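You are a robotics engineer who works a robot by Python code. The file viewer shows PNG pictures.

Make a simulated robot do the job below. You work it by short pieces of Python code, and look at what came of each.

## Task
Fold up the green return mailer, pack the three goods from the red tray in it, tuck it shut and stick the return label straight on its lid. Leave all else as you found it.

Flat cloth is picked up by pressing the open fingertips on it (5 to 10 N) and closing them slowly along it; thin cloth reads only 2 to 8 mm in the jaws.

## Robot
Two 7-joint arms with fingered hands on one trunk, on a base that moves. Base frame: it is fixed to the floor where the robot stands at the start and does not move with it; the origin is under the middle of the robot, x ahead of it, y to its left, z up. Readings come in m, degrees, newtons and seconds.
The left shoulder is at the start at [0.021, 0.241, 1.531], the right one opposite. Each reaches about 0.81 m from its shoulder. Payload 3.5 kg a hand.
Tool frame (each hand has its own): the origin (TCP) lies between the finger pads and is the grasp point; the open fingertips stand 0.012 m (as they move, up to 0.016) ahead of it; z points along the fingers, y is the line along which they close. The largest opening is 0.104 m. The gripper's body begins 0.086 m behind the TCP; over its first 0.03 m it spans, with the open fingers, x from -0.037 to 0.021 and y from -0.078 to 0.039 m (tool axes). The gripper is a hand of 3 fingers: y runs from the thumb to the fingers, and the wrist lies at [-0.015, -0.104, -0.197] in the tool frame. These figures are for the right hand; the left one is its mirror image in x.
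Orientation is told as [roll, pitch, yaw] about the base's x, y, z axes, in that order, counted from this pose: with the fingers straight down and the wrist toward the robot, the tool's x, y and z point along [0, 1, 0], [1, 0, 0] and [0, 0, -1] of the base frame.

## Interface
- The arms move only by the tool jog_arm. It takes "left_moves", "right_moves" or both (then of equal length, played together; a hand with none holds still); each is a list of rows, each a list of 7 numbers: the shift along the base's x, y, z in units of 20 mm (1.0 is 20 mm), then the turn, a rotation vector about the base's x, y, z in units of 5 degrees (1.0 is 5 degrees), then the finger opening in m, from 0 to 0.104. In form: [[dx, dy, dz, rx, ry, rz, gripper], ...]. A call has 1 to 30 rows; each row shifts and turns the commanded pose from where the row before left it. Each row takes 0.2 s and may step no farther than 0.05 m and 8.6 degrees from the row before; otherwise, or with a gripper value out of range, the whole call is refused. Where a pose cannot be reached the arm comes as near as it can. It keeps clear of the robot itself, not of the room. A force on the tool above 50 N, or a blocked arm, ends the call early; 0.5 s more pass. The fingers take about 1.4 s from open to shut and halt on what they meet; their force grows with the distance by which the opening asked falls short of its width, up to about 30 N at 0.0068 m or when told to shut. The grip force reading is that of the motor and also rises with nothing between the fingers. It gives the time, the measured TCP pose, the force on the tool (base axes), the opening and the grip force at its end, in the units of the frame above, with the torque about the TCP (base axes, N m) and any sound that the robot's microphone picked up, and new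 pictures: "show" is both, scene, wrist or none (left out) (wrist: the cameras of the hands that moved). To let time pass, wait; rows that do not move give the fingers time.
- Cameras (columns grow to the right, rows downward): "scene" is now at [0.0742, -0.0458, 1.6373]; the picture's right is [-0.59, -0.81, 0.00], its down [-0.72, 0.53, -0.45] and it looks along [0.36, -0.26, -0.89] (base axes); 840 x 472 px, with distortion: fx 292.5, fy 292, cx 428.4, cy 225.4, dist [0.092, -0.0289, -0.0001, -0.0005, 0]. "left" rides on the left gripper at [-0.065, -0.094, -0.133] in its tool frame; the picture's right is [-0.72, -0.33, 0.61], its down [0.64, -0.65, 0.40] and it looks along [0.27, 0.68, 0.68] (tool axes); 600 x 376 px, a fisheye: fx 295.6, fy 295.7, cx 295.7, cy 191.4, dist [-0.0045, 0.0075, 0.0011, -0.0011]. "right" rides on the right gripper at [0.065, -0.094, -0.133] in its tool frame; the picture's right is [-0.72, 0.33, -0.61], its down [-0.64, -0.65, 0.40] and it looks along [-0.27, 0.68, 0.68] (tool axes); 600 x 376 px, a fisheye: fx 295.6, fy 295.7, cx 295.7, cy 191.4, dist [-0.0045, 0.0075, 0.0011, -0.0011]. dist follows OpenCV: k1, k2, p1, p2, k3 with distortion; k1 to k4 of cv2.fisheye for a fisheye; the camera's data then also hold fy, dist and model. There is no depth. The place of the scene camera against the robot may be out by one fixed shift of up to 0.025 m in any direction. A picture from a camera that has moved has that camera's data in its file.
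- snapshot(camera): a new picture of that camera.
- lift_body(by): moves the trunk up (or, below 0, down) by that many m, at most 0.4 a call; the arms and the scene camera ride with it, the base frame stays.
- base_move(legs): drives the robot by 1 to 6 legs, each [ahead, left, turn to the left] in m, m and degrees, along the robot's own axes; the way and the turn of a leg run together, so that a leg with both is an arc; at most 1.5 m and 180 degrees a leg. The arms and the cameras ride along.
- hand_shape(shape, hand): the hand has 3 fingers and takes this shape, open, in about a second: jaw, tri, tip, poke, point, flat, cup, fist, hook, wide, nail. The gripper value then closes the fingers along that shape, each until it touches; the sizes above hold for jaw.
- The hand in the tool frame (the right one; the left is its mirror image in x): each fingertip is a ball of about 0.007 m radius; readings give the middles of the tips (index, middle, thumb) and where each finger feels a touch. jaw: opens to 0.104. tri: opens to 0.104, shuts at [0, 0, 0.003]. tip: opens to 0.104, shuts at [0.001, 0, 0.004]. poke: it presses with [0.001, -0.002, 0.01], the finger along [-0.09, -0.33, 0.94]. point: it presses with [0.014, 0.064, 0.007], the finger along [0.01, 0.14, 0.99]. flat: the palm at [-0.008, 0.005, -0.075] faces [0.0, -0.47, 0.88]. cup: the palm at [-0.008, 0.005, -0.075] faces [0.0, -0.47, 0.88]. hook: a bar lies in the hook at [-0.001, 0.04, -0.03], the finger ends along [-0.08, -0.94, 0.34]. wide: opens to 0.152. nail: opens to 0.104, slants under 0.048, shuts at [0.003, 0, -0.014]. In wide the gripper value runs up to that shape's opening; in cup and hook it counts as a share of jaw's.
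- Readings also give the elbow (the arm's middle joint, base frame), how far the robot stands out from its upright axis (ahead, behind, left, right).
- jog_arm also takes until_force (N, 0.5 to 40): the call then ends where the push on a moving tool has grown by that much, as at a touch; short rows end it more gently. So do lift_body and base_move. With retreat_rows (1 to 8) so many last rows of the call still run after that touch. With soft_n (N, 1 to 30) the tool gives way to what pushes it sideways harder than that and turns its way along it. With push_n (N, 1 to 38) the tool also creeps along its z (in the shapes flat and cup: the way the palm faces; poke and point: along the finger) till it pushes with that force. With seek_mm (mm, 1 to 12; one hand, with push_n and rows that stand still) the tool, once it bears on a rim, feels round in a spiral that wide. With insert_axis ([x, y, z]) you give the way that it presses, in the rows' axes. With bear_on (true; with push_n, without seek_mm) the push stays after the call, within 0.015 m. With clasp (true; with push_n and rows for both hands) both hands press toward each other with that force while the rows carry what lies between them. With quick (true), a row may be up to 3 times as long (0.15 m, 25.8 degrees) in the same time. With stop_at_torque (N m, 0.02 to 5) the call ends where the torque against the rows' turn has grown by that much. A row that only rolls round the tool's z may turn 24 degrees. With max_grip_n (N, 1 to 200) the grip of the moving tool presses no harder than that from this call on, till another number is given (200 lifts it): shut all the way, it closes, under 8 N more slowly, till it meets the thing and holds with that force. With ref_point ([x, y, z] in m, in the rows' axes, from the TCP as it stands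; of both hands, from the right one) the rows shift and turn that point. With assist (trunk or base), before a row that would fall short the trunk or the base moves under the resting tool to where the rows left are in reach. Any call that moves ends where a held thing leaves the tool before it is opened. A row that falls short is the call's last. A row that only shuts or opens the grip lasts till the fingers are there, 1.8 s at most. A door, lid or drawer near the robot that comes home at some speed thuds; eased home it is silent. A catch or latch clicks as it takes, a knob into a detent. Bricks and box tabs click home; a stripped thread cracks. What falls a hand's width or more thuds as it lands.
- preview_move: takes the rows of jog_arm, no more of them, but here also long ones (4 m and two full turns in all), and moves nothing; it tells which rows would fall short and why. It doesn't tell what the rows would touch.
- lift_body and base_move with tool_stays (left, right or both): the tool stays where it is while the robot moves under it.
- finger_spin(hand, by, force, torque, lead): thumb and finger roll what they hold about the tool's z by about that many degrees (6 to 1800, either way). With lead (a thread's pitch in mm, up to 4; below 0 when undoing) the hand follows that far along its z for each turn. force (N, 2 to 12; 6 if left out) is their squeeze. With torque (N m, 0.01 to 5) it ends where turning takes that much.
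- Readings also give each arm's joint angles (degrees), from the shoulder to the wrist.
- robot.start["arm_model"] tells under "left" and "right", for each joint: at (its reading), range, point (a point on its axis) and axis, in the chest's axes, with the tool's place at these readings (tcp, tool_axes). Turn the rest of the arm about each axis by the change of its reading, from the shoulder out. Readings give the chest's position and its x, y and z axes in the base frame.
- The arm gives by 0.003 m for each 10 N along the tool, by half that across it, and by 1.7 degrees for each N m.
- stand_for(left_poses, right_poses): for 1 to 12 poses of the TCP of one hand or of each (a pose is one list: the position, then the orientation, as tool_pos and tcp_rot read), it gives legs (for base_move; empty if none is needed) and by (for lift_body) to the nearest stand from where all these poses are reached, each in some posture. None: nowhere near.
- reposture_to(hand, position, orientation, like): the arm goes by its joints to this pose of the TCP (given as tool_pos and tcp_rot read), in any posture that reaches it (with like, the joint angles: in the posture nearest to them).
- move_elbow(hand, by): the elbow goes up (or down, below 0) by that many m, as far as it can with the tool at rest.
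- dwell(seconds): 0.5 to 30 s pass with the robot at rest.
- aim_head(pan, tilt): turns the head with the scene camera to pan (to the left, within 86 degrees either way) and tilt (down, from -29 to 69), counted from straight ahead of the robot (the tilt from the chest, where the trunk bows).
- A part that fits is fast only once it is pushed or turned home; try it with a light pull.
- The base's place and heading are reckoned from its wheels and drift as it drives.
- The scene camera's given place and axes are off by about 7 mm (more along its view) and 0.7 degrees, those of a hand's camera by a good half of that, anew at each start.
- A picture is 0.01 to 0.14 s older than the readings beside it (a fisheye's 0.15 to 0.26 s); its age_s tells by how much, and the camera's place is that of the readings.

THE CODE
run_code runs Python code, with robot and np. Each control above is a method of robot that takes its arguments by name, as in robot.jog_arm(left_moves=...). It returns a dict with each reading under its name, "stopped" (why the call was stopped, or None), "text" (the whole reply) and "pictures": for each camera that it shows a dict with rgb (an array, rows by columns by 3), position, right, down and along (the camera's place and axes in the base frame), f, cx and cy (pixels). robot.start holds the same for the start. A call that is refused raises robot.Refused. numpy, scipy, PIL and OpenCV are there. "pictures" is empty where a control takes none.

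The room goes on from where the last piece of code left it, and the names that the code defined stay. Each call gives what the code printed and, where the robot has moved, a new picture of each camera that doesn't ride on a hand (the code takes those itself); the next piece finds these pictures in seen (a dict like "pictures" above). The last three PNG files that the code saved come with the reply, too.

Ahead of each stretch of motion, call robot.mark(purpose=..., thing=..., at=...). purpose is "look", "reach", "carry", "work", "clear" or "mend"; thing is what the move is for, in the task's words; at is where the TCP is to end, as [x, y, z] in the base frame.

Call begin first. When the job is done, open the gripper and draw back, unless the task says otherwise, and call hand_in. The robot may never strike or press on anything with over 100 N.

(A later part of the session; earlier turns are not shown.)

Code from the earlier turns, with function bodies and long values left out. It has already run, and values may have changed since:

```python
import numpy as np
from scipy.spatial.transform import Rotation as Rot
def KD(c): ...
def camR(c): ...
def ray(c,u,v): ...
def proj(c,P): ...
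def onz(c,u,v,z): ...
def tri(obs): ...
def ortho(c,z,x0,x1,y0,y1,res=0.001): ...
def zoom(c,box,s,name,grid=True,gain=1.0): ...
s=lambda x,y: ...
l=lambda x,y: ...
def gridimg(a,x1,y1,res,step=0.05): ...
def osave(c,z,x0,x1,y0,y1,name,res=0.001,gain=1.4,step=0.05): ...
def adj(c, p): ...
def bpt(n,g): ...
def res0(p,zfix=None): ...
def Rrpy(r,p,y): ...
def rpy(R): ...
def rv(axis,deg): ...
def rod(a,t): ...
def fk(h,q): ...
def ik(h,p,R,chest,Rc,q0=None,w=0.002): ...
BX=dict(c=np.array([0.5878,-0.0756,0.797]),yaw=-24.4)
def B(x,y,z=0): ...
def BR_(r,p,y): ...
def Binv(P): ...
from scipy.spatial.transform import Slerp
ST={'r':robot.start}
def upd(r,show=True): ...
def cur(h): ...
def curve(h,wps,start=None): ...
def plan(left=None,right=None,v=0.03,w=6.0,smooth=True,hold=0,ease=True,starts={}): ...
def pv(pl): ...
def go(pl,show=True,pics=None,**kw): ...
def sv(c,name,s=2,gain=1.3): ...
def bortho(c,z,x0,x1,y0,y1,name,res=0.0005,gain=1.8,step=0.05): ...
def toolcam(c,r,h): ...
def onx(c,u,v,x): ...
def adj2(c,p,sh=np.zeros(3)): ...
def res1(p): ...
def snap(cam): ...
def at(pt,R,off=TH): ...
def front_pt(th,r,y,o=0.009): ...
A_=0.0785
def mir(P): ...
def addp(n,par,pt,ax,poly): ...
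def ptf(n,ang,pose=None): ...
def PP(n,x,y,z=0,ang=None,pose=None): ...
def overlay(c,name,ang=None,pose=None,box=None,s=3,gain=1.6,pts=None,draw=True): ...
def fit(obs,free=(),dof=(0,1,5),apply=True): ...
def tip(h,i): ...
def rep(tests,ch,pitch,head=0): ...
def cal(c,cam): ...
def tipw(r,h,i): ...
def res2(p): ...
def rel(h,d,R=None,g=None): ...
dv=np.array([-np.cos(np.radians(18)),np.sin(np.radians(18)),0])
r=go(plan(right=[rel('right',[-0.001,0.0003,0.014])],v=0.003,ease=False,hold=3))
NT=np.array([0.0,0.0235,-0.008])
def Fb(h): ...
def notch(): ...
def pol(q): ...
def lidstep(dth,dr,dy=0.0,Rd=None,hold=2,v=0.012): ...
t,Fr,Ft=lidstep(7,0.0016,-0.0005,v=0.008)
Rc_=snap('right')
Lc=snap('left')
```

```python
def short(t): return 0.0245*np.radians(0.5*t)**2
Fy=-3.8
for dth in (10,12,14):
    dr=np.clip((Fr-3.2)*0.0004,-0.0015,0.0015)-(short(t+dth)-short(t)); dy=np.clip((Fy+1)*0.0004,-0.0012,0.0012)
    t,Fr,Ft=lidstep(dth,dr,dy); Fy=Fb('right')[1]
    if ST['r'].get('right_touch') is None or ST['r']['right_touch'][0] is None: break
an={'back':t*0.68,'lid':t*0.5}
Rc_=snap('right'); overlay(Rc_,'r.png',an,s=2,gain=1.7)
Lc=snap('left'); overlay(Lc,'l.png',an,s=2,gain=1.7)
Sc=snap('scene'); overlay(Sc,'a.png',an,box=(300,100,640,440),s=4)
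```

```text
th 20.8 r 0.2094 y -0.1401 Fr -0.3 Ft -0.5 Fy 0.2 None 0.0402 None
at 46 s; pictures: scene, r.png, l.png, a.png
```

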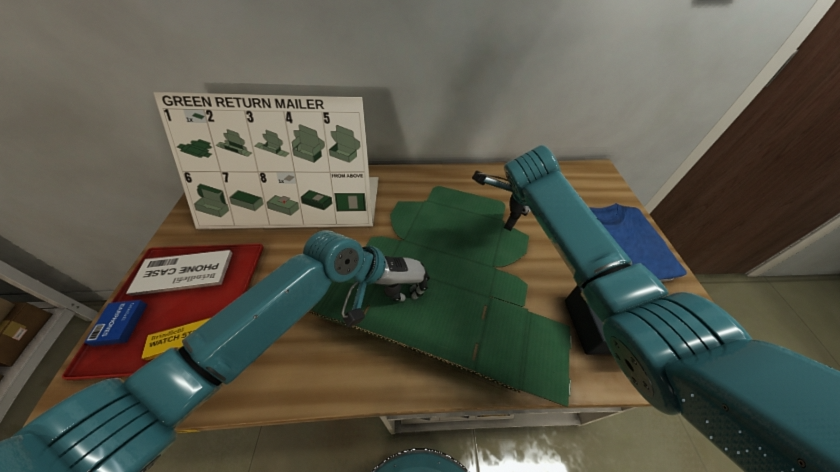

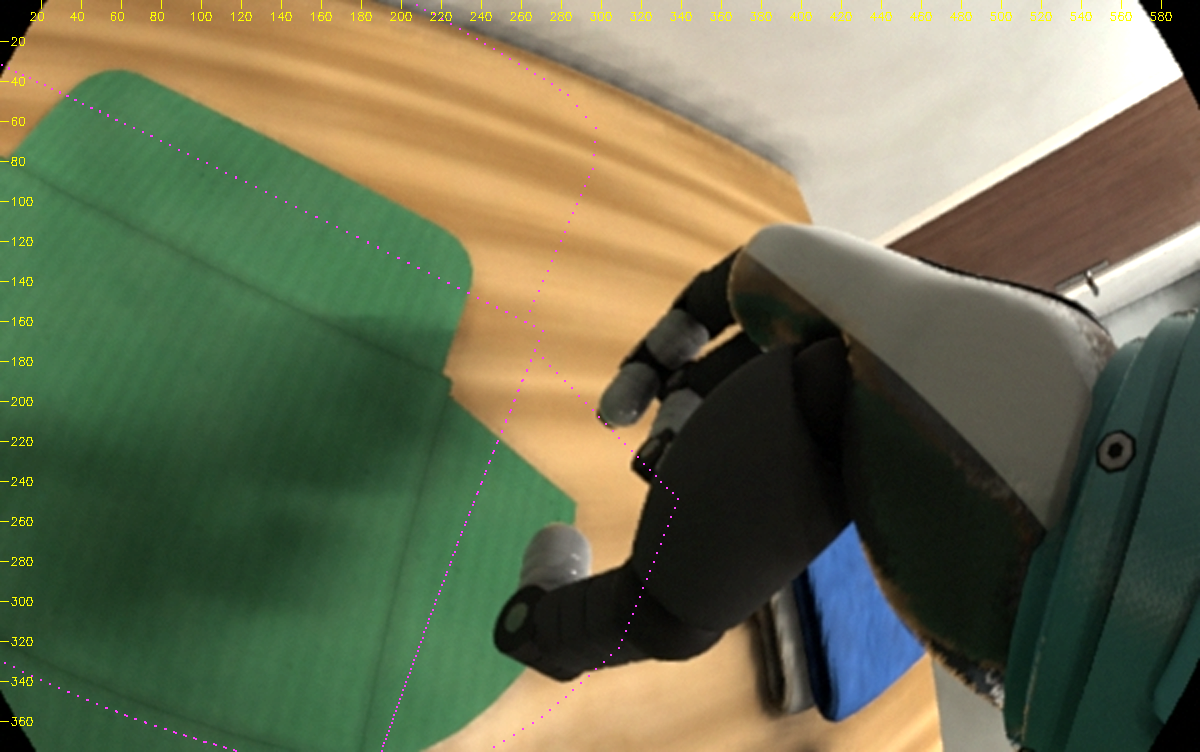

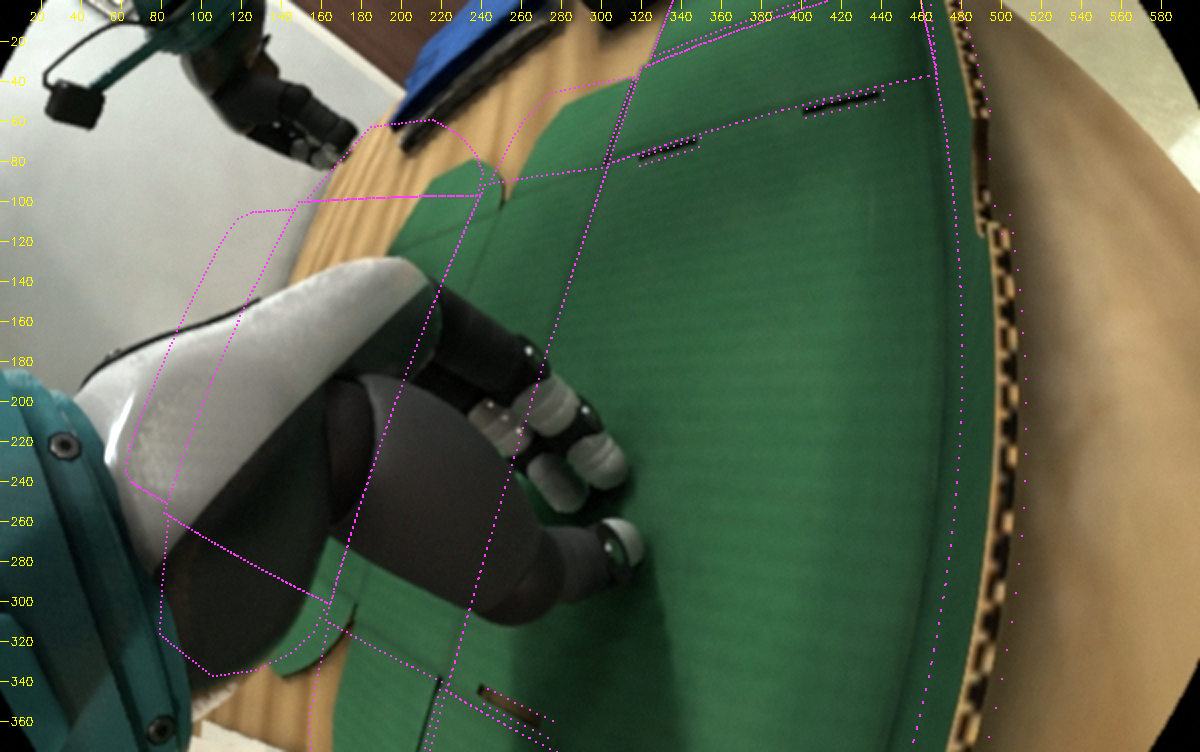

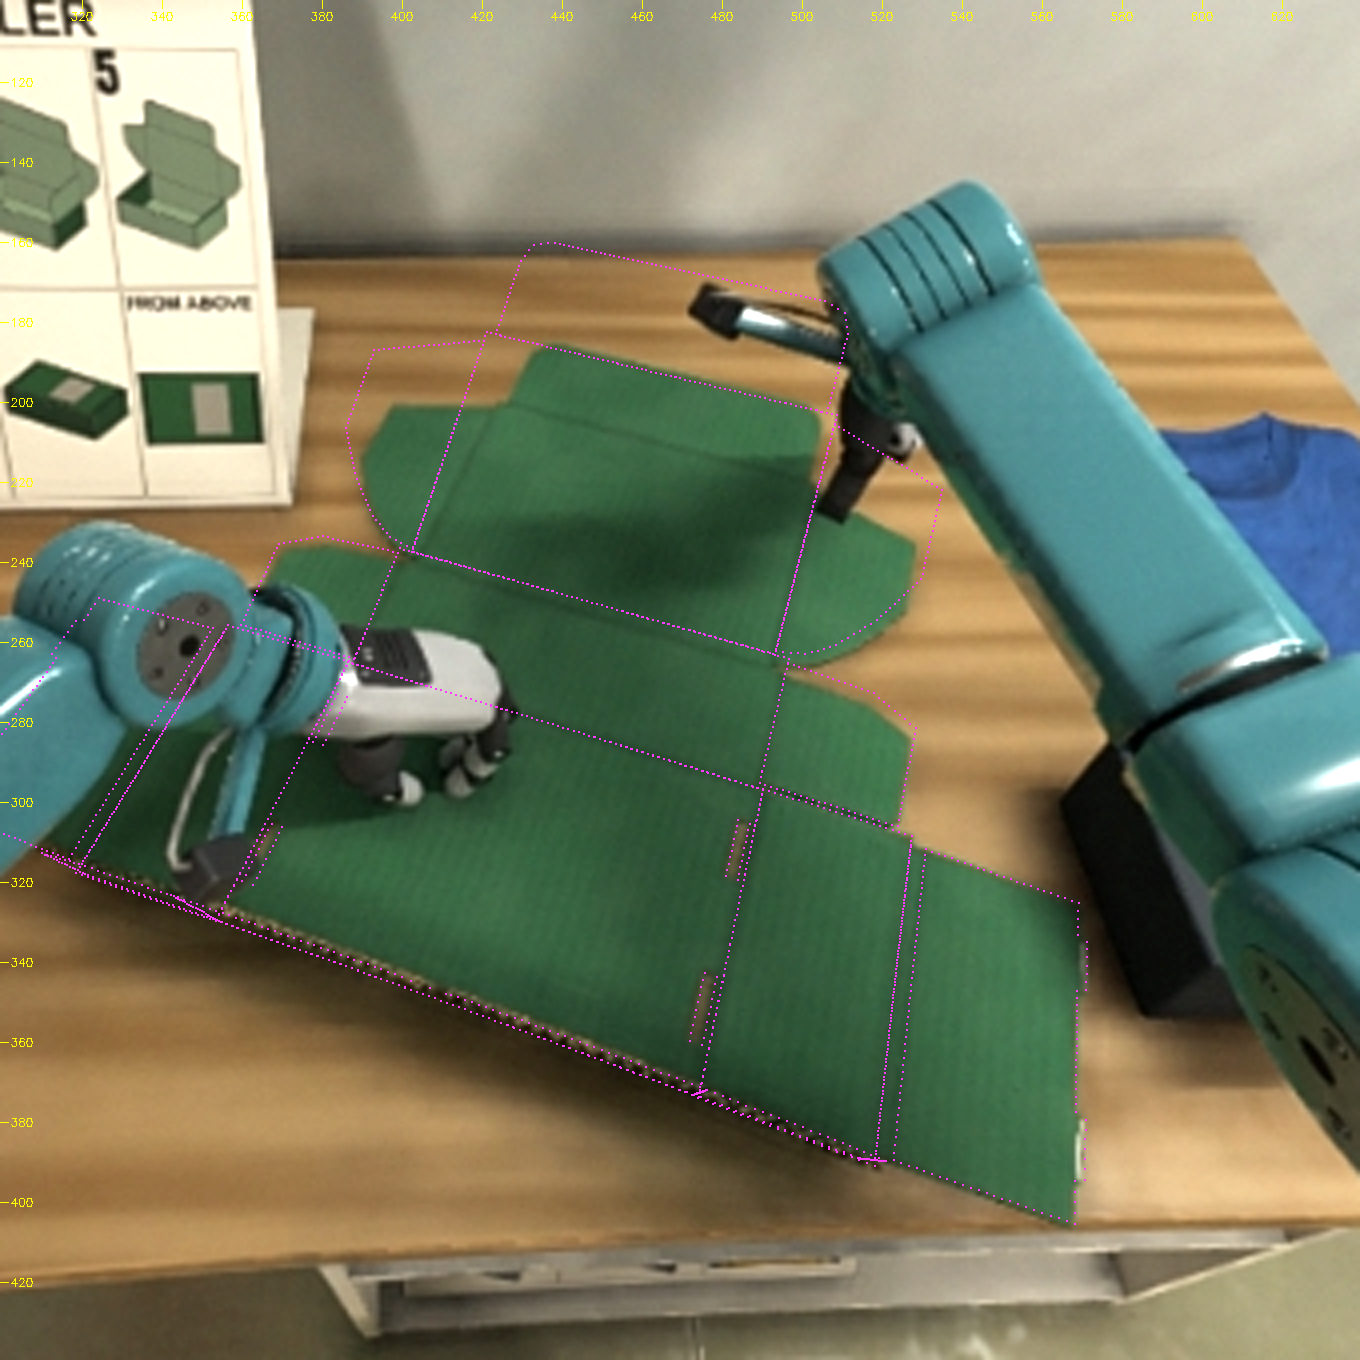

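```python
def Rside(beta,gam,yaw=0,sg=1):
    b,g=np.radians([beta,gam]); z=np.array([0,sg*np.cos(b),-np.sin(b)]); up=np.array([0,sg*np.sin(b),np.cos(b)])
    y=np.cos(g)*np.array([1,0,0.])-np.sin(g)*up; x=np.cross(y,z)
    return rv([0,0,1],BX['yaw']+yaw)@np.stack([x,y,z],1)
IO=np.array([0.001,0.056,0.003])
PULL=0.035
def lidpt(th,r,y,o=0.0105,dx=0):
    t=np.radians(th); return B(dx+A_+r*np.cos(t)+o*np.sin(t),y,r*np.sin(t)-o*np.cos(t))
for beta,gam,yw in [(28,35,0),(28,35,-15),(30,50,-15),(30,20,-10)]:
    Rr=Rside(beta,gam,yw); print(beta,gam,yw,rpy(Rr))
    tests=[('wait','right',at(B(0.235-PULL,-0.20,0.008),Rr,IO),Rr)]+[('th%d'%t,'right',at(lidpt(t,0.16,-0.155,dx=-PULL),Rr,IO),Rr) for t in (10,50,90,120,155)]
    rep(tests,ST['r']['chest position'],3.8)
Rp=BR_(0,-10,0)
rep([('pinch','left',B(-0.091,0.03,0.051),Rp),('lift','left',B(-0.091-PULL,0.03,0.151),Rp),('hold','left',B(-0.073-PULL,0.03,0.014),BR_(0,5,0)),('holdL','left',B(-PULL,0.245,0.01),BR_(0,0,-25))],ST['r']['chest position'],3.8)
```

```text
28 35 0 [ 57.0125  30.4269 -40.8703]
   wait [  2.  19.   4.  89.  48. -49.  59.] 0.0 0.0 elbow [ 0.24 -0.39  1.01] wrist [ 0.52 -0.42  0.97]
   th10 [  5.  14.   2.  90.  40. -51.  63.] 0.0 0.0 elbow [ 0.26 -0.36  1.  ] wrist [ 0.54 -0.38  0.98]
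   th50 [ -1.  13.   6. 117.  33. -69.  76.] 0.0 0.0 elbow [ 0.22 -0.36  1.  ] wrist [ 0.49 -0.36  1.08]
   th90 [-16.   7.   6. 141.  27. -78.  80.] 0.0 0.0 elbow [ 0.15 -0.33  1.  ] wrist [ 0.4  -0.32  1.13]
   th120 [-35.  20.  -5. 142.  23. -51.  89.] 0.022 4.6 elbow [ 0.07 -0.39  1.06] wrist [ 0.33 -0.31  1.08]
   th155 [-52.  -1.  -6. 139.  19. -41.  65.] 0.0 0.0 elbow [-0.01 -0.28  1.1 ] wrist [ 0.26 -0.27  1.04]
28 35 -15 [ 57.0125  30.4269 -55.8703]
   wait [  0.   4.  11.  95.  25. -49.  71.] 0.0 0.0 elbow [ 0.23 -0.32  0.99] wrist [ 0.5  -0.37  0.97]
   th10 [  3.  -2.  10.  95.  17. -50.  73.] 0.0 0.0 elbow [ 0.25 -0.28  0.99] wrist [ 0.52 -0.33  0.98]
   th50 [ -2.  -7.   9. 121.  11. -70.  78.] 0.0 0.0 elbow [ 0.22 -0.26  0.99] wrist [ 0.48 -0.31  1.08]
   th90 [-18. -12.   2. 142.   5. -74.  80.] 0.007 0.6 elbow [ 0.14 -0.23  1.01] wrist [ 0.39 -0.28  1.12]
   th120 [-42. -11.  -9. 142.   0. -47.  82.] 0.025 4.4 elbow [ 0.03 -0.23  1.07] wrist [ 0.31 -0.24  1.07]
   th155 [-58. -20.  -9. 138.   9. -33.  63.] 0.0 0.0 elbow [-0.02 -0.18  1.14] wrist [ 0.25 -0.22  1.04]
30 50 -15 [ 48.0699  41.5608 -68.4629]
   wait [  7.   0.  15.  95.  17. -66.  83.] 0.0 0.0 elbow [ 0.27 -0.3   1.  ] wrist [ 0.54 -0.37  1.01]
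   th10 [ 11.  -5.  13.  94.  10. -66.  85.] 0.0 0.0 elbow [ 0.28 -0.27  1.  ] wrist [ 0.56 -0.33  1.02]
   th50 [  8. -12.  12. 120.   4. -87.  86.] 0.0 0.0 elbow [ 0.27 -0.23  1.  ] wrist [ 0.51 -0.31  1.12]
   th90 [ -6. -21.   5. 142.  -4. -96.  84.] 0.003 0.3 elbow [ 0.2  -0.18  1.01] wrist [ 0.42 -0.27  1.16]
   th120 [-28. -21.  -6. 142.  -6. -74.  87.] 0.042 1.5 elbow [ 0.1  -0.18  1.04] wrist [ 0.37 -0.23  1.11]
   th155 [-52. -21. -12. 142.  -5. -52.  85.] 0.005 0.7 elbow [ 0.   -0.18  1.12] wrist [ 0.28 -0.21  1.07]
30 20 -10 [ 58.4333  17.2294 -42.9873]
   wait [ -4.  16.   2.  90.  40. -32.  56.] 0.0 0.0 elbow [ 0.21 -0.38  1.01] wrist [ 0.48 -0.39  0.95]
   th10 [ -0.   9.   2.  91.  31. -36.  59.] 0.0 0.0 elbow [ 0.23 -0.34  1.  ] wrist [ 0.5  -0.35  0.96]
   th50 [ -8.   5.   5. 119.  22. -55.  68.] 0.0 0.0 elbow [ 0.19 -0.32  1.  ] wrist [ 0.46 -0.33  1.05]
   th90 [-25.  -1.   2. 142.  14. -60.  69.] 0.0 0.0 elbow [ 0.1  -0.28  1.02] wrist [ 0.37 -0.29  1.1 ]
   th120 [-45.  -1.  -6. 142.   9. -38.  68.] 0.011 2.4 elbow [ 0.01 -0.28  1.08] wrist [ 0.29 -0.26  1.06]
   th155 [-57.  -7.  -9. 133.  17. -20.  52.] 0.0 0.0 elbow [-0.03 -0.25  1.13] wrist [ 0.23 -0.24  1.01]
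   pinch [ -6.  11. -41. 117. -15. -59.  23.] 0.0 0.0 elbow [0.19 0.23 1.  ] wrist [0.4  0.04 1.03]
   lift [ -5.  13. -44. 139. -14. -81.  20.] 0.0 0.0 elbow [0.2  0.24 1.  ] wrist [0.37 0.06 1.13]
   hold [  1.  10. -42. 110.  -6. -72.  22.] 0.0 0.0 elbow [0.23 0.22 0.99] wrist [0.43 0.03 1.02]
   holdL [ 24.  31. -32.  83.  55. -53. -32.] 0.0 0.0 elbow [0.33 0.33 1.05] wrist [0.59 0.24 1.01]
at 46 s; pictures: none, as the robot has not moved
```

```python
def Rlid(t):
    s_=np.clip((t-10)/80,0,1); return Rside(28,35-15*s_,38*s_)
rep([('th%d'%t,'right',at(lidpt(t,0.16,-0.155,dx=-PULL),Rlid(t),IO),Rlid(t)) for t in (10,50,70,90,105,120,140,155)],ST['r']['chest position'],3.8)
Rr=Rlid(0); Rp=BR_(0,-10,0); pw=at(B(0.238-PULL,-0.203,0.012),Rr,IO)
print(Binv(pw),Binv(cur('right')[0]),Binv(cur('left')[0]))
Rmid=Slerp([0,1],Rot.from_matrix(np.array([cur('right')[1],Rr])))
wl=[(B(0.005,0.043,0.06),BR_(0,-3,-35),0.03),(B(-0.045,0.036,0.105),BR_(0,-7,-15),0.05),(B(-0.098,0.03,0.098),Rp,0.05),(B(-0.092,0.03,0.052),Rp,0.04)]
wr=[(B(0.235,-0.155,0.08),Rmid(0.25).as_matrix(),0.06),(B(0.195,-0.175,0.085),Rmid(0.55).as_matrix(),0.085),(pw+[0,0,0.03],Rmid(0.88).as_matrix(),0.1),(pw,Rr,0.1)]
pl=plan(left=wl,right=wr,v=0.025,w=6); pv(pl)
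```

```text
th10 [  5.  14.   2.  90.  40. -51.  63.] 0.0 0.0 elbow [ 0.26 -0.36  1.  ] wrist [ 0.54 -0.38  0.98]
   th50 [  1.  32.  -0. 105.  65. -59.  52.] 0.0 0.0 elbow [ 0.24 -0.45  1.04] wrist [ 0.52 -0.43  1.07]
   th70 [ -3.  38.   2. 111.  76. -61.  42.] 0.0 0.0 elbow [ 0.22 -0.48  1.06] wrist [ 0.49 -0.44  1.09]
   th90 [ -9.  39.   6. 116.  85. -66.  31.] 0.0 0.0 elbow [ 0.2  -0.48  1.06] wrist [ 0.47 -0.44  1.09]
   th105 [-18.  40.   7. 123.  84. -61.  32.] 0.0 0.0 elbow [ 0.16 -0.49  1.07] wrist [ 0.43 -0.43  1.09]
   th120 [-27.  40.   6. 128.  82. -55.  30.] 0.0 0.0 elbow [ 0.13 -0.49  1.08] wrist [ 0.4  -0.41  1.08]
   th140 [-35.  41.   1. 128.  80. -45.  25.] 0.0 0.0 elbow [ 0.1  -0.49  1.1 ] wrist [ 0.36 -0.39  1.04]
   th155 [-38.  40.  -3. 124.  80. -40.  18.] 0.0 0.0 elbow [ 0.09 -0.48  1.1 ] wrist [ 0.33 -0.39  1.01]
[ 0.1566 -0.191   0.041 ] [ 0.2512 -0.1327  0.0685] [0.0167 0.0448 0.0101]
13 rows: every row is in reach
left fingertips at the last pose, as now bent (base frame): [[0.526, -0.029, 0.841], [0.534, -0.015, 0.841], [0.505, -0.013, 0.838]]
right fingertips at the last pose, as now bent (base frame): [[0.677, -0.349, 0.837], [0.639, -0.36, 0.861], [0.641, -0.319, 0.865]]
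at 46 s; pictures: scene
```

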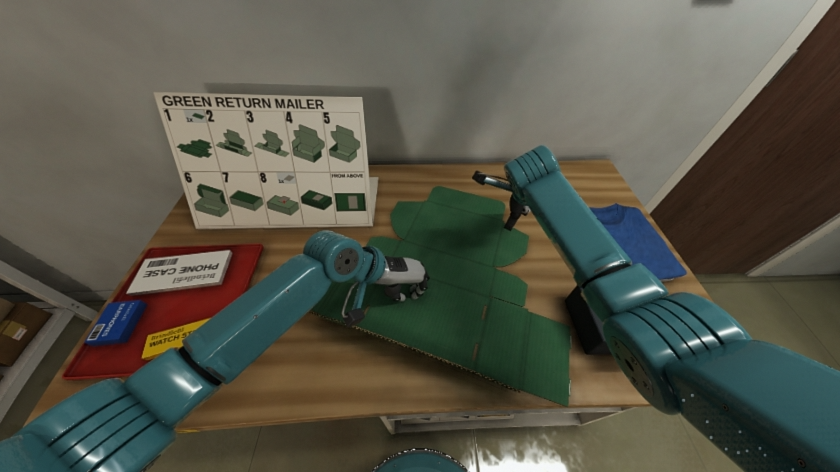

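```python
def handsph(h,w=0.1,nail=False):
    S_=[]
    def cap(a,b,ra,rb=None,n=5):
        for s_ in np.linspace(0,1,n): S_.append(np.r_[np.array(a)*(1-s_)+np.array(b)*s_,ra*(1-s_)+(rb or ra)*s_])
    W=np.array([-0.015,-0.104,-0.197]); ax=np.array([0,0.6047,0.7965])
    cap(W,W+ax*0.08,0.046,0.04)
    for x in (-0.022,0.006): cap([x,-0.04,-0.135],[x,0.026,-0.082],0.017,0.014,7)
    cap([0.065,-0.094,-0.133],[0.072,-0.108,-0.147],0.02,n=2); cap(W+ax*0.06,[0.065,-0.094,-0.14],0.008)
    y=w/2+0.007
    cap([0,-0.02,-0.104],[0,-0.034-0.2*y,-0.06],0.018,0.015); cap([0,-0.034-0.2*y,-0.06],[0,-0.016-0.72*y,-0.025],0.011,0.01); cap([0,-0.016-0.72*y,-0.025],[0,-y,0.002],0.009,0.008)
    for x in (0.006,-0.011):
        if nail and x<0: cap([x,0.03,-0.079],[x,0.04,-0.036],0.009); cap([x,0.04,-0.036],[x,-0.003,-0.047],0.008); continue
        cap([x,0.03,-0.079],[x,0.025+0.68*y,-0.038],0.009); cap([x,0.025+0.68*y,-0.038],[x,y,0.003],0.008,0.007)
    S_=np.array(S_)
    if h=='left': S_[:,0]*=-1
    return S_
OBS={'stand':([0.495,-0.505,0.79],[0.607,-0.38,0.872]),'label':([0.46,-0.485,0.866],[0.5,-0.398,0.873]),'shirts':([0.63,-0.69,0.79],[0.87,-0.44,0.85]),'tray':([0.51,0.295,0.79],[0.80,0.56,0.835]),'board':([0.83,0.03,0.79],[1.05,0.5,1.15]),'table':([0.412,-0.7,0.76],[1.08,0.57,0.801])}
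def clear(h,p,R,w=0.1,nail=False):
    S_=handsph(h,w,nail); P=S_[:,:3]@R.T+p; o={}
    for k,(lo,hi) in OBS.items():
        d=np.linalg.norm(np.maximum(0,np.maximum(np.array(lo)-P,P-np.array(hi))),axis=1)-S_[:,3]
        if d.min()<0.04: o[k]=round(float(d.min()),3)
    return o
def Rlid(t):
    s_=np.clip((t-10)/80,0,1); return Rside(32-4*s_,35-15*s_,32*s_)
Rr=Rlid(0); pw=at(B(0.238,-0.203,0.010),Rr,IO)
print(clear('right',pw,Rr,nail=True))
for t in (8,15,25,40,60,90,120,150): print(t,clear('right',at(lidpt(t,0.16,-0.155),Rlid(t),IO),Rlid(t),nail=True))
Rmid=Slerp([0,1],Rot.from_matrix(np.array([cur('right')[1],Rr])))
wr=[(B(0.24,-0.15,0.08),Rmid(0.25).as_matrix(),0.06),(B(0.218,-0.172,0.085),Rmid(0.55).as_matrix(),0.085),(pw+[0,0,0.025],Rmid(0.88).as_matrix(),0.1),(pw,Rr,0.1)]
for w_ in wr: print(clear('right',w_[0],w_[1],w_[2],True))
pl=plan(left=wl,right=wr,v=0.025,w=6); pv(pl)
```

```text
{'stand': 0.017, 'shirts': 0.009, 'table': 0.008}
8 {'stand': 0.023, 'table': 0.01}
15 {'stand': 0.039, 'table': 0.03}
25 {}
40 {}
60 {}
90 {}
120 {}
150 {}
{}
{}
{'shirts': 0.034, 'table': 0.035}
{'stand': 0.017, 'shirts': 0.009, 'table': 0.008}
12 rows: every row is in reach
left fingertips at the last pose, as now bent (base frame): [[0.526, -0.029, 0.841], [0.534, -0.015, 0.841], [0.505, -0.013, 0.838]]
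right fingertips at the last pose, as now bent (base frame): [[0.71, -0.361, 0.835], [0.673, -0.37, 0.861], [0.675, -0.329, 0.863]]
at 46 s; pictures: scene
```

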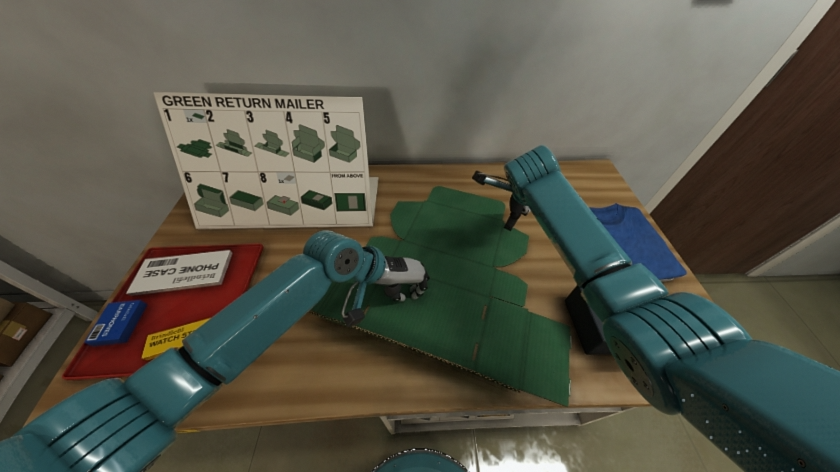

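```python
pw=at(B(0.238,-0.197,0.016),Rr,IO)
wl=[(B(0.005,0.043,0.065),BR_(0,-3,-35),0.03),(B(-0.045,0.036,0.112),BR_(0,-7,-15),0.05),(B(-0.096,0.03,0.108),Rp,0.05),(B(-0.095,0.03,0.068),Rp,0.04)]
wr=[(B(0.24,-0.15,0.08),Rmid(0.25).as_matrix(),0.06),(B(0.218,-0.17,0.085),Rmid(0.55).as_matrix(),0.085),(pw+[0,0,0.022],Rmid(0.88).as_matrix(),0.1),(pw,Rr,0.1)]
robot.mark(purpose='mend',thing='front wall of the mailer, to tip the blank up',at=wl[-1][0].tolist())
r=go(plan(left=wl,right=wr,v=0.025,w=6))
print(Binv(tip('right',0)),Binv(tip('right',2)),r['right_fingertips'])
Rc_=snap('right'); overlay(Rc_,'r.png',s=2,gain=1.7)
Lc=snap('left'); overlay(Lc,'l.png',s=2,gain=1.7)
Sc=snap('scene'); overlay(Sc,'a.png',box=(300,150,660,440),s=4)
```

```text
stopped: None | t 49.4
left pos [0.5123, -0.0186, 0.8554] box [-0.0993  0.0314  0.0521] rot [-0.2, -9.5, -22.8] F [0.1, 0.1, 0.1] T [-0.03, 0.03, 0.03] w 0.0395 gf 0.0 q [-6.9, 12.4, -40.7, 119.4, -14.2, -59.4, 22.6]
right pos [0.699, -0.3286, 0.844] box [ 0.1924 -0.1826  0.0407] rot [52.7, 28.8, -43.0] F [-0.4, -0.5, 0.4] T [0.04, -0.01, 0.0] w 0.0981 gf 0.0 q [10.0, 14.5, 8.3, 83.2, 40.2, -55.0, 55.4]
  > left joints allow a turn about the tool's z of: [290.0, -20.0]
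  > right joints allow a turn about the tool's z of: [90.0, -30.0]
[ 0.2388 -0.1972  0.0123] [ 0.1438 -0.1628  0.0676] [[0.0003, 0.0562, 0.0029], [-0.0093, -0.0035, -0.0472], [-0.0003, -0.059, 0.0024]]
at 49 s; pictures: scene, r.png, l.png, a.png
```

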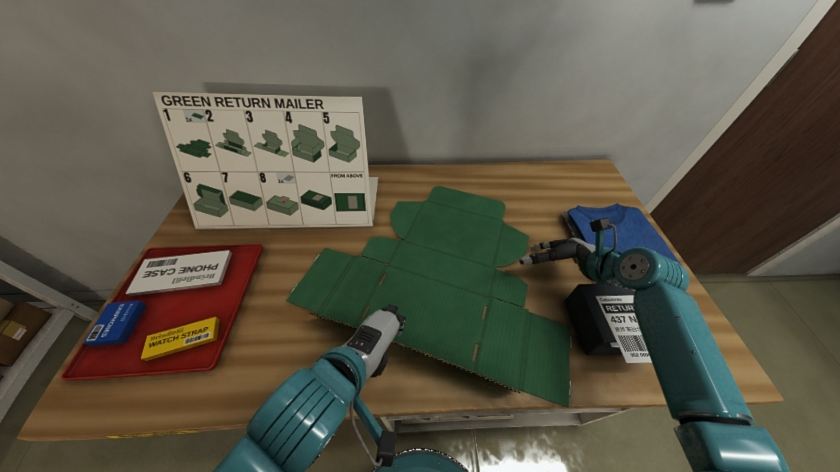

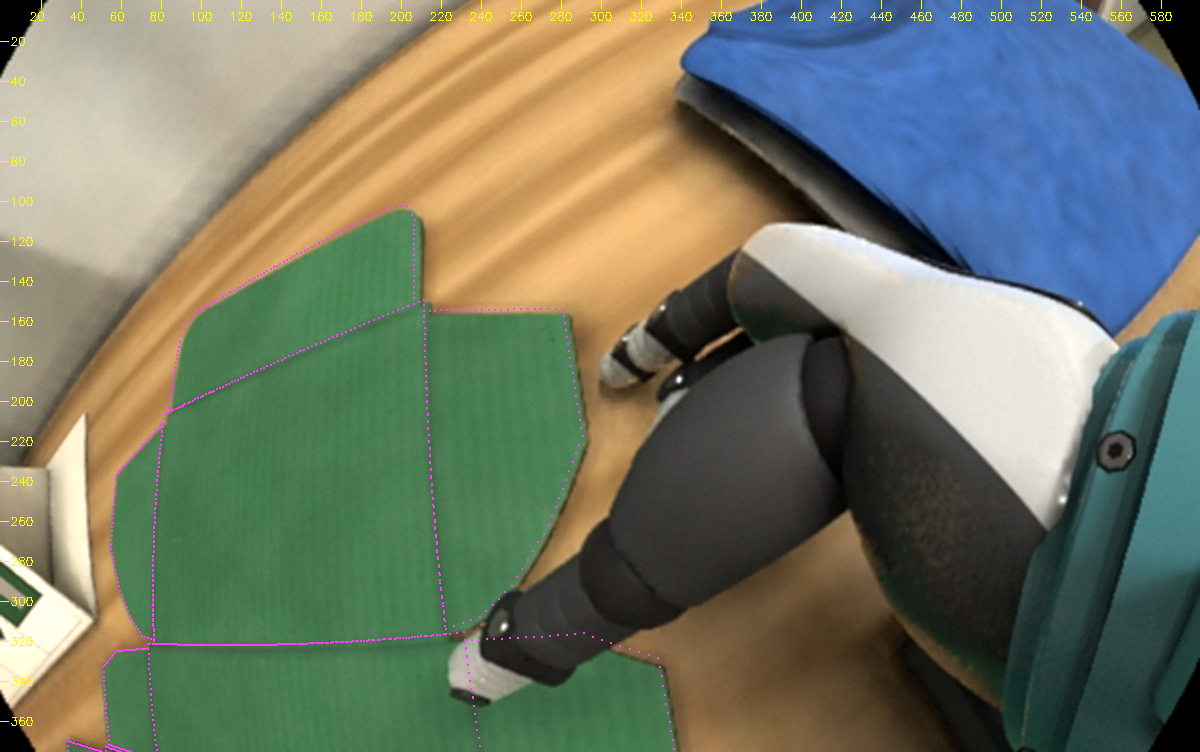

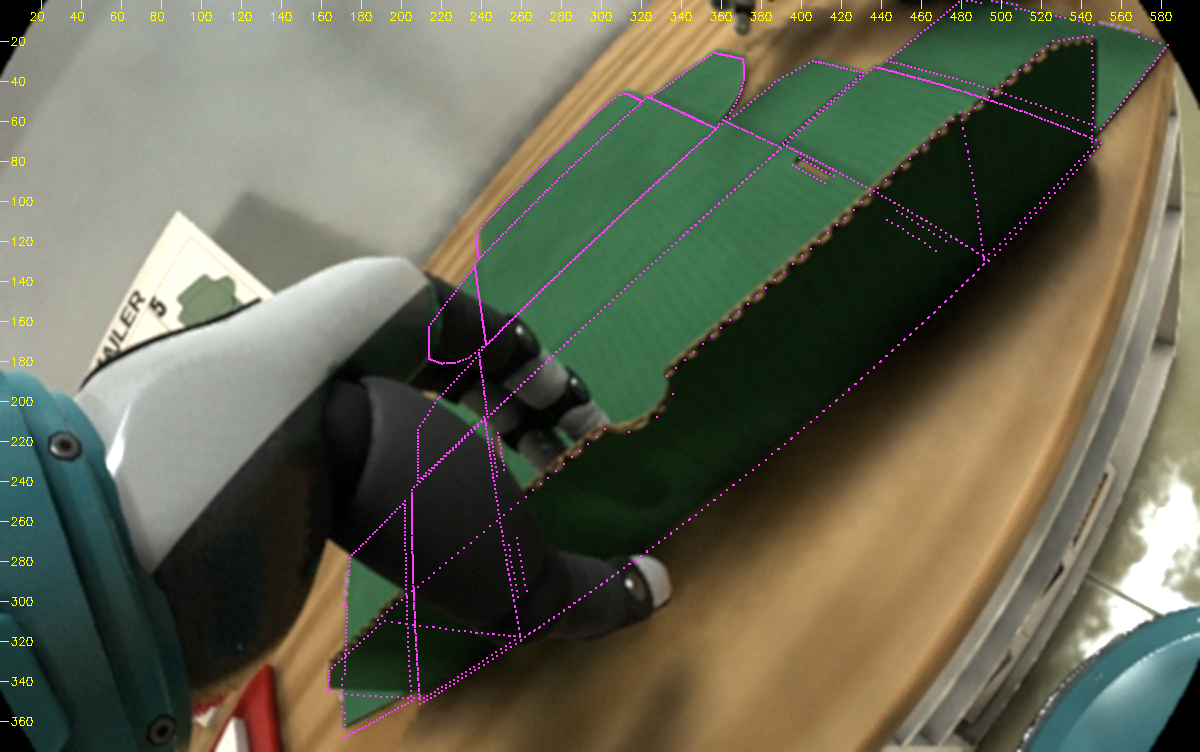

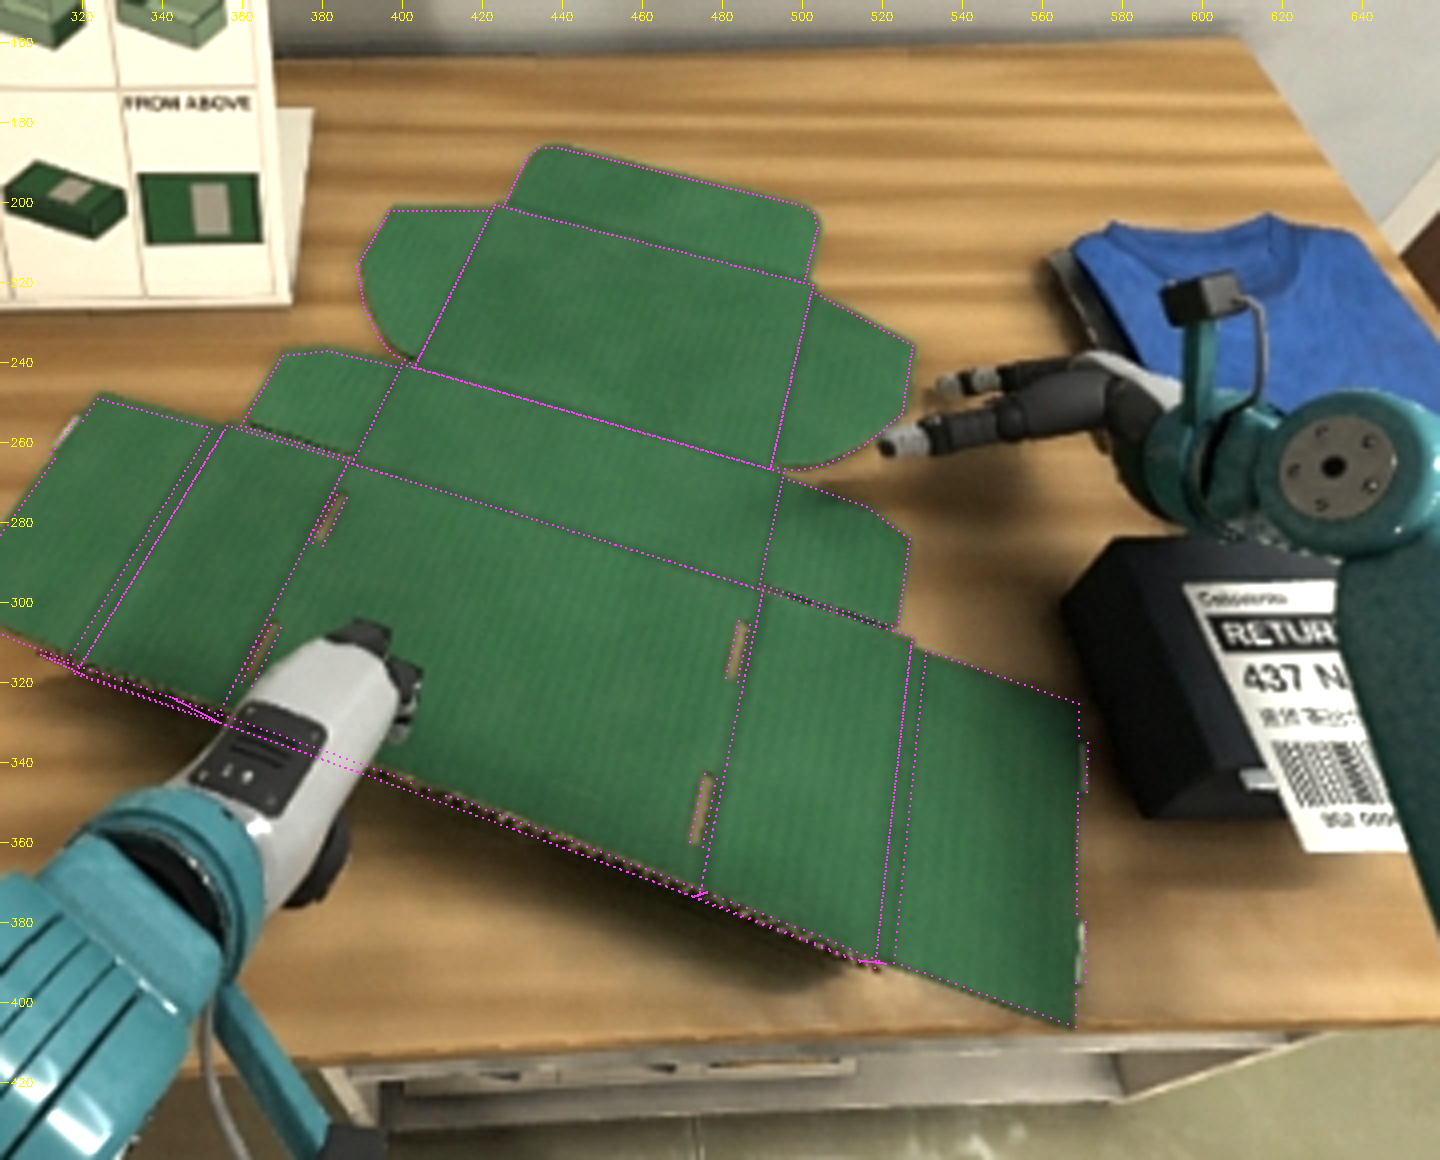

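```python
r=go(plan(left=[rel('left',[0.007,0,0],g=0.02),rel('left',[0.007,0,0],g=0.0)],v=0.004,ease=False,hold=2),max_grip_n=12)
r=go(plan(left=[rel('left',[0.004,0,0.045]),rel('left',[0.018,0,0.10])],v=0.018))
Rc_=snap('right'); overlay(Rc_,'r.png',s=2,gain=1.7,pose=[0.0,0,0.078,0,12,0],ang={'front':77})
Lc=snap('left'); overlay(Lc,'l.png',s=2,gain=1.7,pose=[0.0,0,0.078,0,12,0])
Sc=snap('scene'); overlay(Sc,'a.png',box=(280,150,660,440),s=4,pose=[0.0,0,0.078,0,12,0])
```

```text
stopped: None | t 52.2
left pos [0.52, -0.0207, 0.8566] box [-0.0914  0.0325  0.0533] rot [-0.2, -9.5, -22.7] F [0.0, 0.6, 0.2] T [-0.02, 0.01, 0.02] w 0.0 gf 12.4 q [-5.6, 11.6, -40.6, 118.2, -13.6, -59.6, 22.3]
right pos [0.6991, -0.3286, 0.8439] box [ 0.1925 -0.1826  0.0406] rot [52.6, 28.9, -42.9] F [-0.9, -0.7, 0.1] T [0.02, 0.01, -0.01] w 0.0981 gf 0.1 q [10.0, 14.5, 8.3, 83.2, 40.2, -55.0, 55.4]
  > left_mean force: [-0.08, -0.04, 0.32]
  > left_touch: [[-0.0049, 0.0008, 0.0049], [0.0101, 0.0008, 0.0043], [-0.0001, -0.0021, 0.0014]]
  > right_mean force: [0.14, -0.05, -0.25]
  > left joints allow a turn about the tool's z of: [290.0, -20.0]
stopped: None | t 54.0
left pos [0.535, -0.0284, 0.9576] box [-0.0746  0.0311  0.1543] rot [-0.2, -9.6, -22.7] F [0.2, 0.1, 0.2] T [0.03, 0.02, 0.02] w 0.0 gf 12.4 q [8.9, 12.6, -46.2, 131.2, -7.6, -83.3, 26.2]
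right pos [0.6992, -0.3285, 0.844] box [ 0.1926 -0.1825  0.0407] rot [52.6, 28.9, -42.9] F [-0.2, 0.1, 0.3] T [0.01, -0.02, 0.01] w 0.0981 gf 0.0 q [10.0, 14.5, 8.3, 83.3, 40.1, -55.1, 55.5]
  > left_touch: [[-0.0058, 0.0009, 0.0039], [0.0111, 0.0017, 0.0032], [-0.0001, -0.0025, 0.0031]]
  > left joints allow a turn about the tool's z of: [260.0, -20.0]
at 54 s; pictures: scene, r.png, l.png, a.png
```

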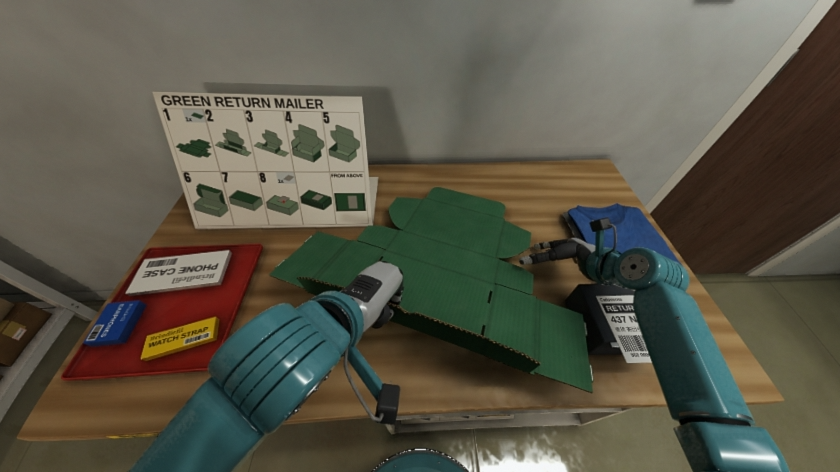

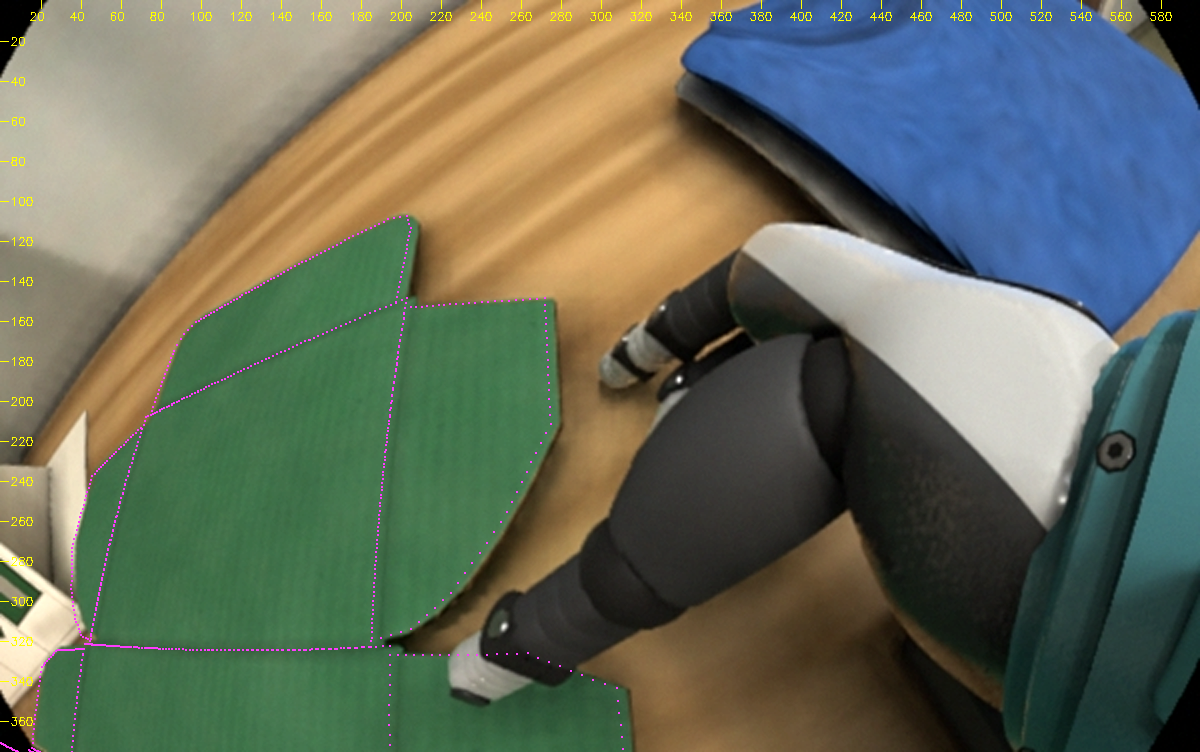

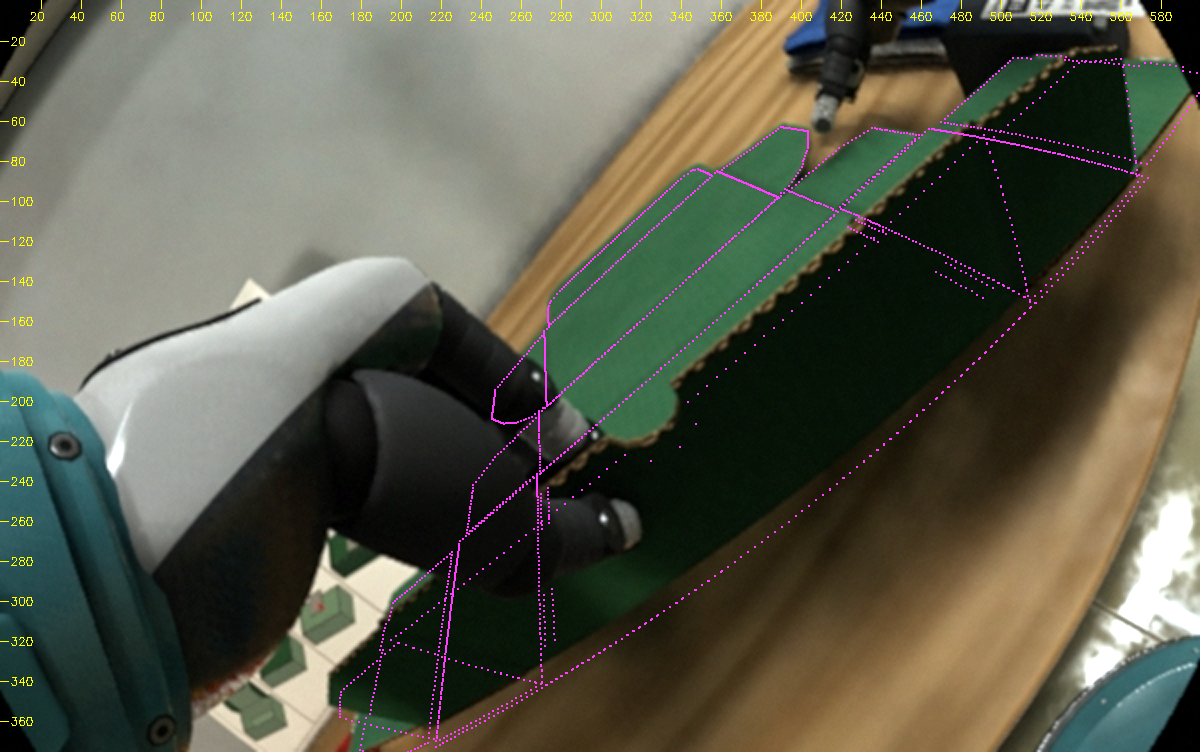

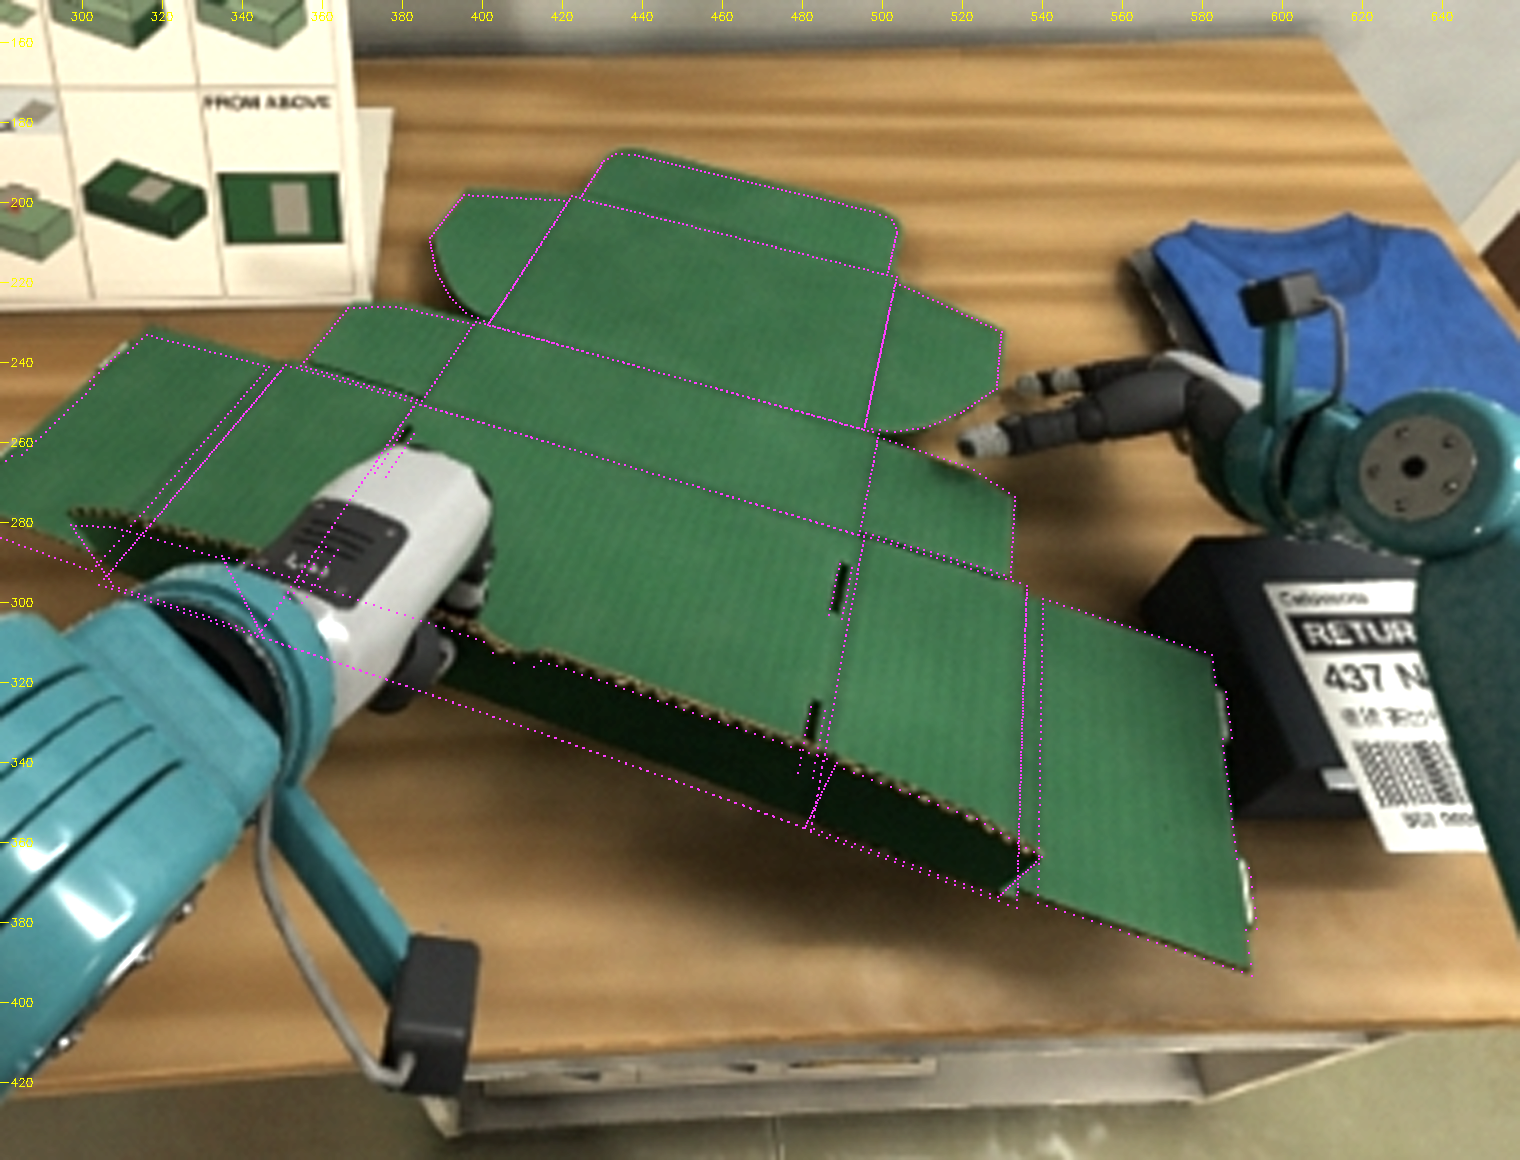

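```python
def Rlid(t):
    s_=np.clip((t-10)/80,0,1); return Rside(30-2*s_,42-22*s_,32*s_)
Rr=Rlid(0)
wr=[(at(B(0.235,-0.188,0.009),Rr,IO),Rr),(at(B(0.234,-0.155,0.0085),Rr,IO),Rr)]
print([clear('right',w_[0],w_[1],0.1,True) for w_ in wr])
robot.mark(purpose='reach',thing='back wall and lid of the mailer',at=wr[-1][0].tolist())
r=go(plan(left=[rel('left',[0.002,0,0.012]),rel('left',[0.002,0,0.012])],right=wr,v=0.009))
print(Binv(tip('right',0)),Binv(tip('right',2)))
Rc_=snap('right'); overlay(Rc_,'r.png',s=2,gain=1.7,draw=False)
```

```text
[{'stand': 0.024, 'shirts': 0.025, 'table': 0.007}, {'stand': 0.028, 'table': 0.006}]
stopped: None | t 55.7
left pos [0.5373, -0.0288, 0.9697] box [-0.0723  0.0317  0.1664] rot [-0.1, -9.6, -22.7] F [0.1, -0.1, -0.7] T [-0.03, 0.05, 0.03] w 0.0 gf 12.4 q [11.5, 12.6, -46.9, 131.9, -6.4, -86.0, 27.3]
right pos [0.7163, -0.2888, 0.8466] box [ 0.1931 -0.1393  0.0433] rot [52.3, 35.7, -47.1] F [0.0, -1.0, -0.3] T [0.02, 0.02, 0.0] w 0.0981 gf 0.1 q [13.7, 12.0, 3.5, 82.2, 34.4, -57.6, 68.4]
  > left_touch: [[-0.0047, 0.0008, 0.0039], [0.0116, 0.0011, 0.003], [0.0, -0.0012, 0.003]]
  > right_touch: [[0.0077, 0.0465, -0.0149], -, -]
  > left joints allow a turn about the tool's z of: [260.0, -20.0]
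  > right joints allow a turn about the tool's z of: [80.0, -30.0]
[ 0.2348 -0.1555  0.0093] [ 0.1492 -0.1175  0.0763]
at 56 s; pictures: scene, r.png
```

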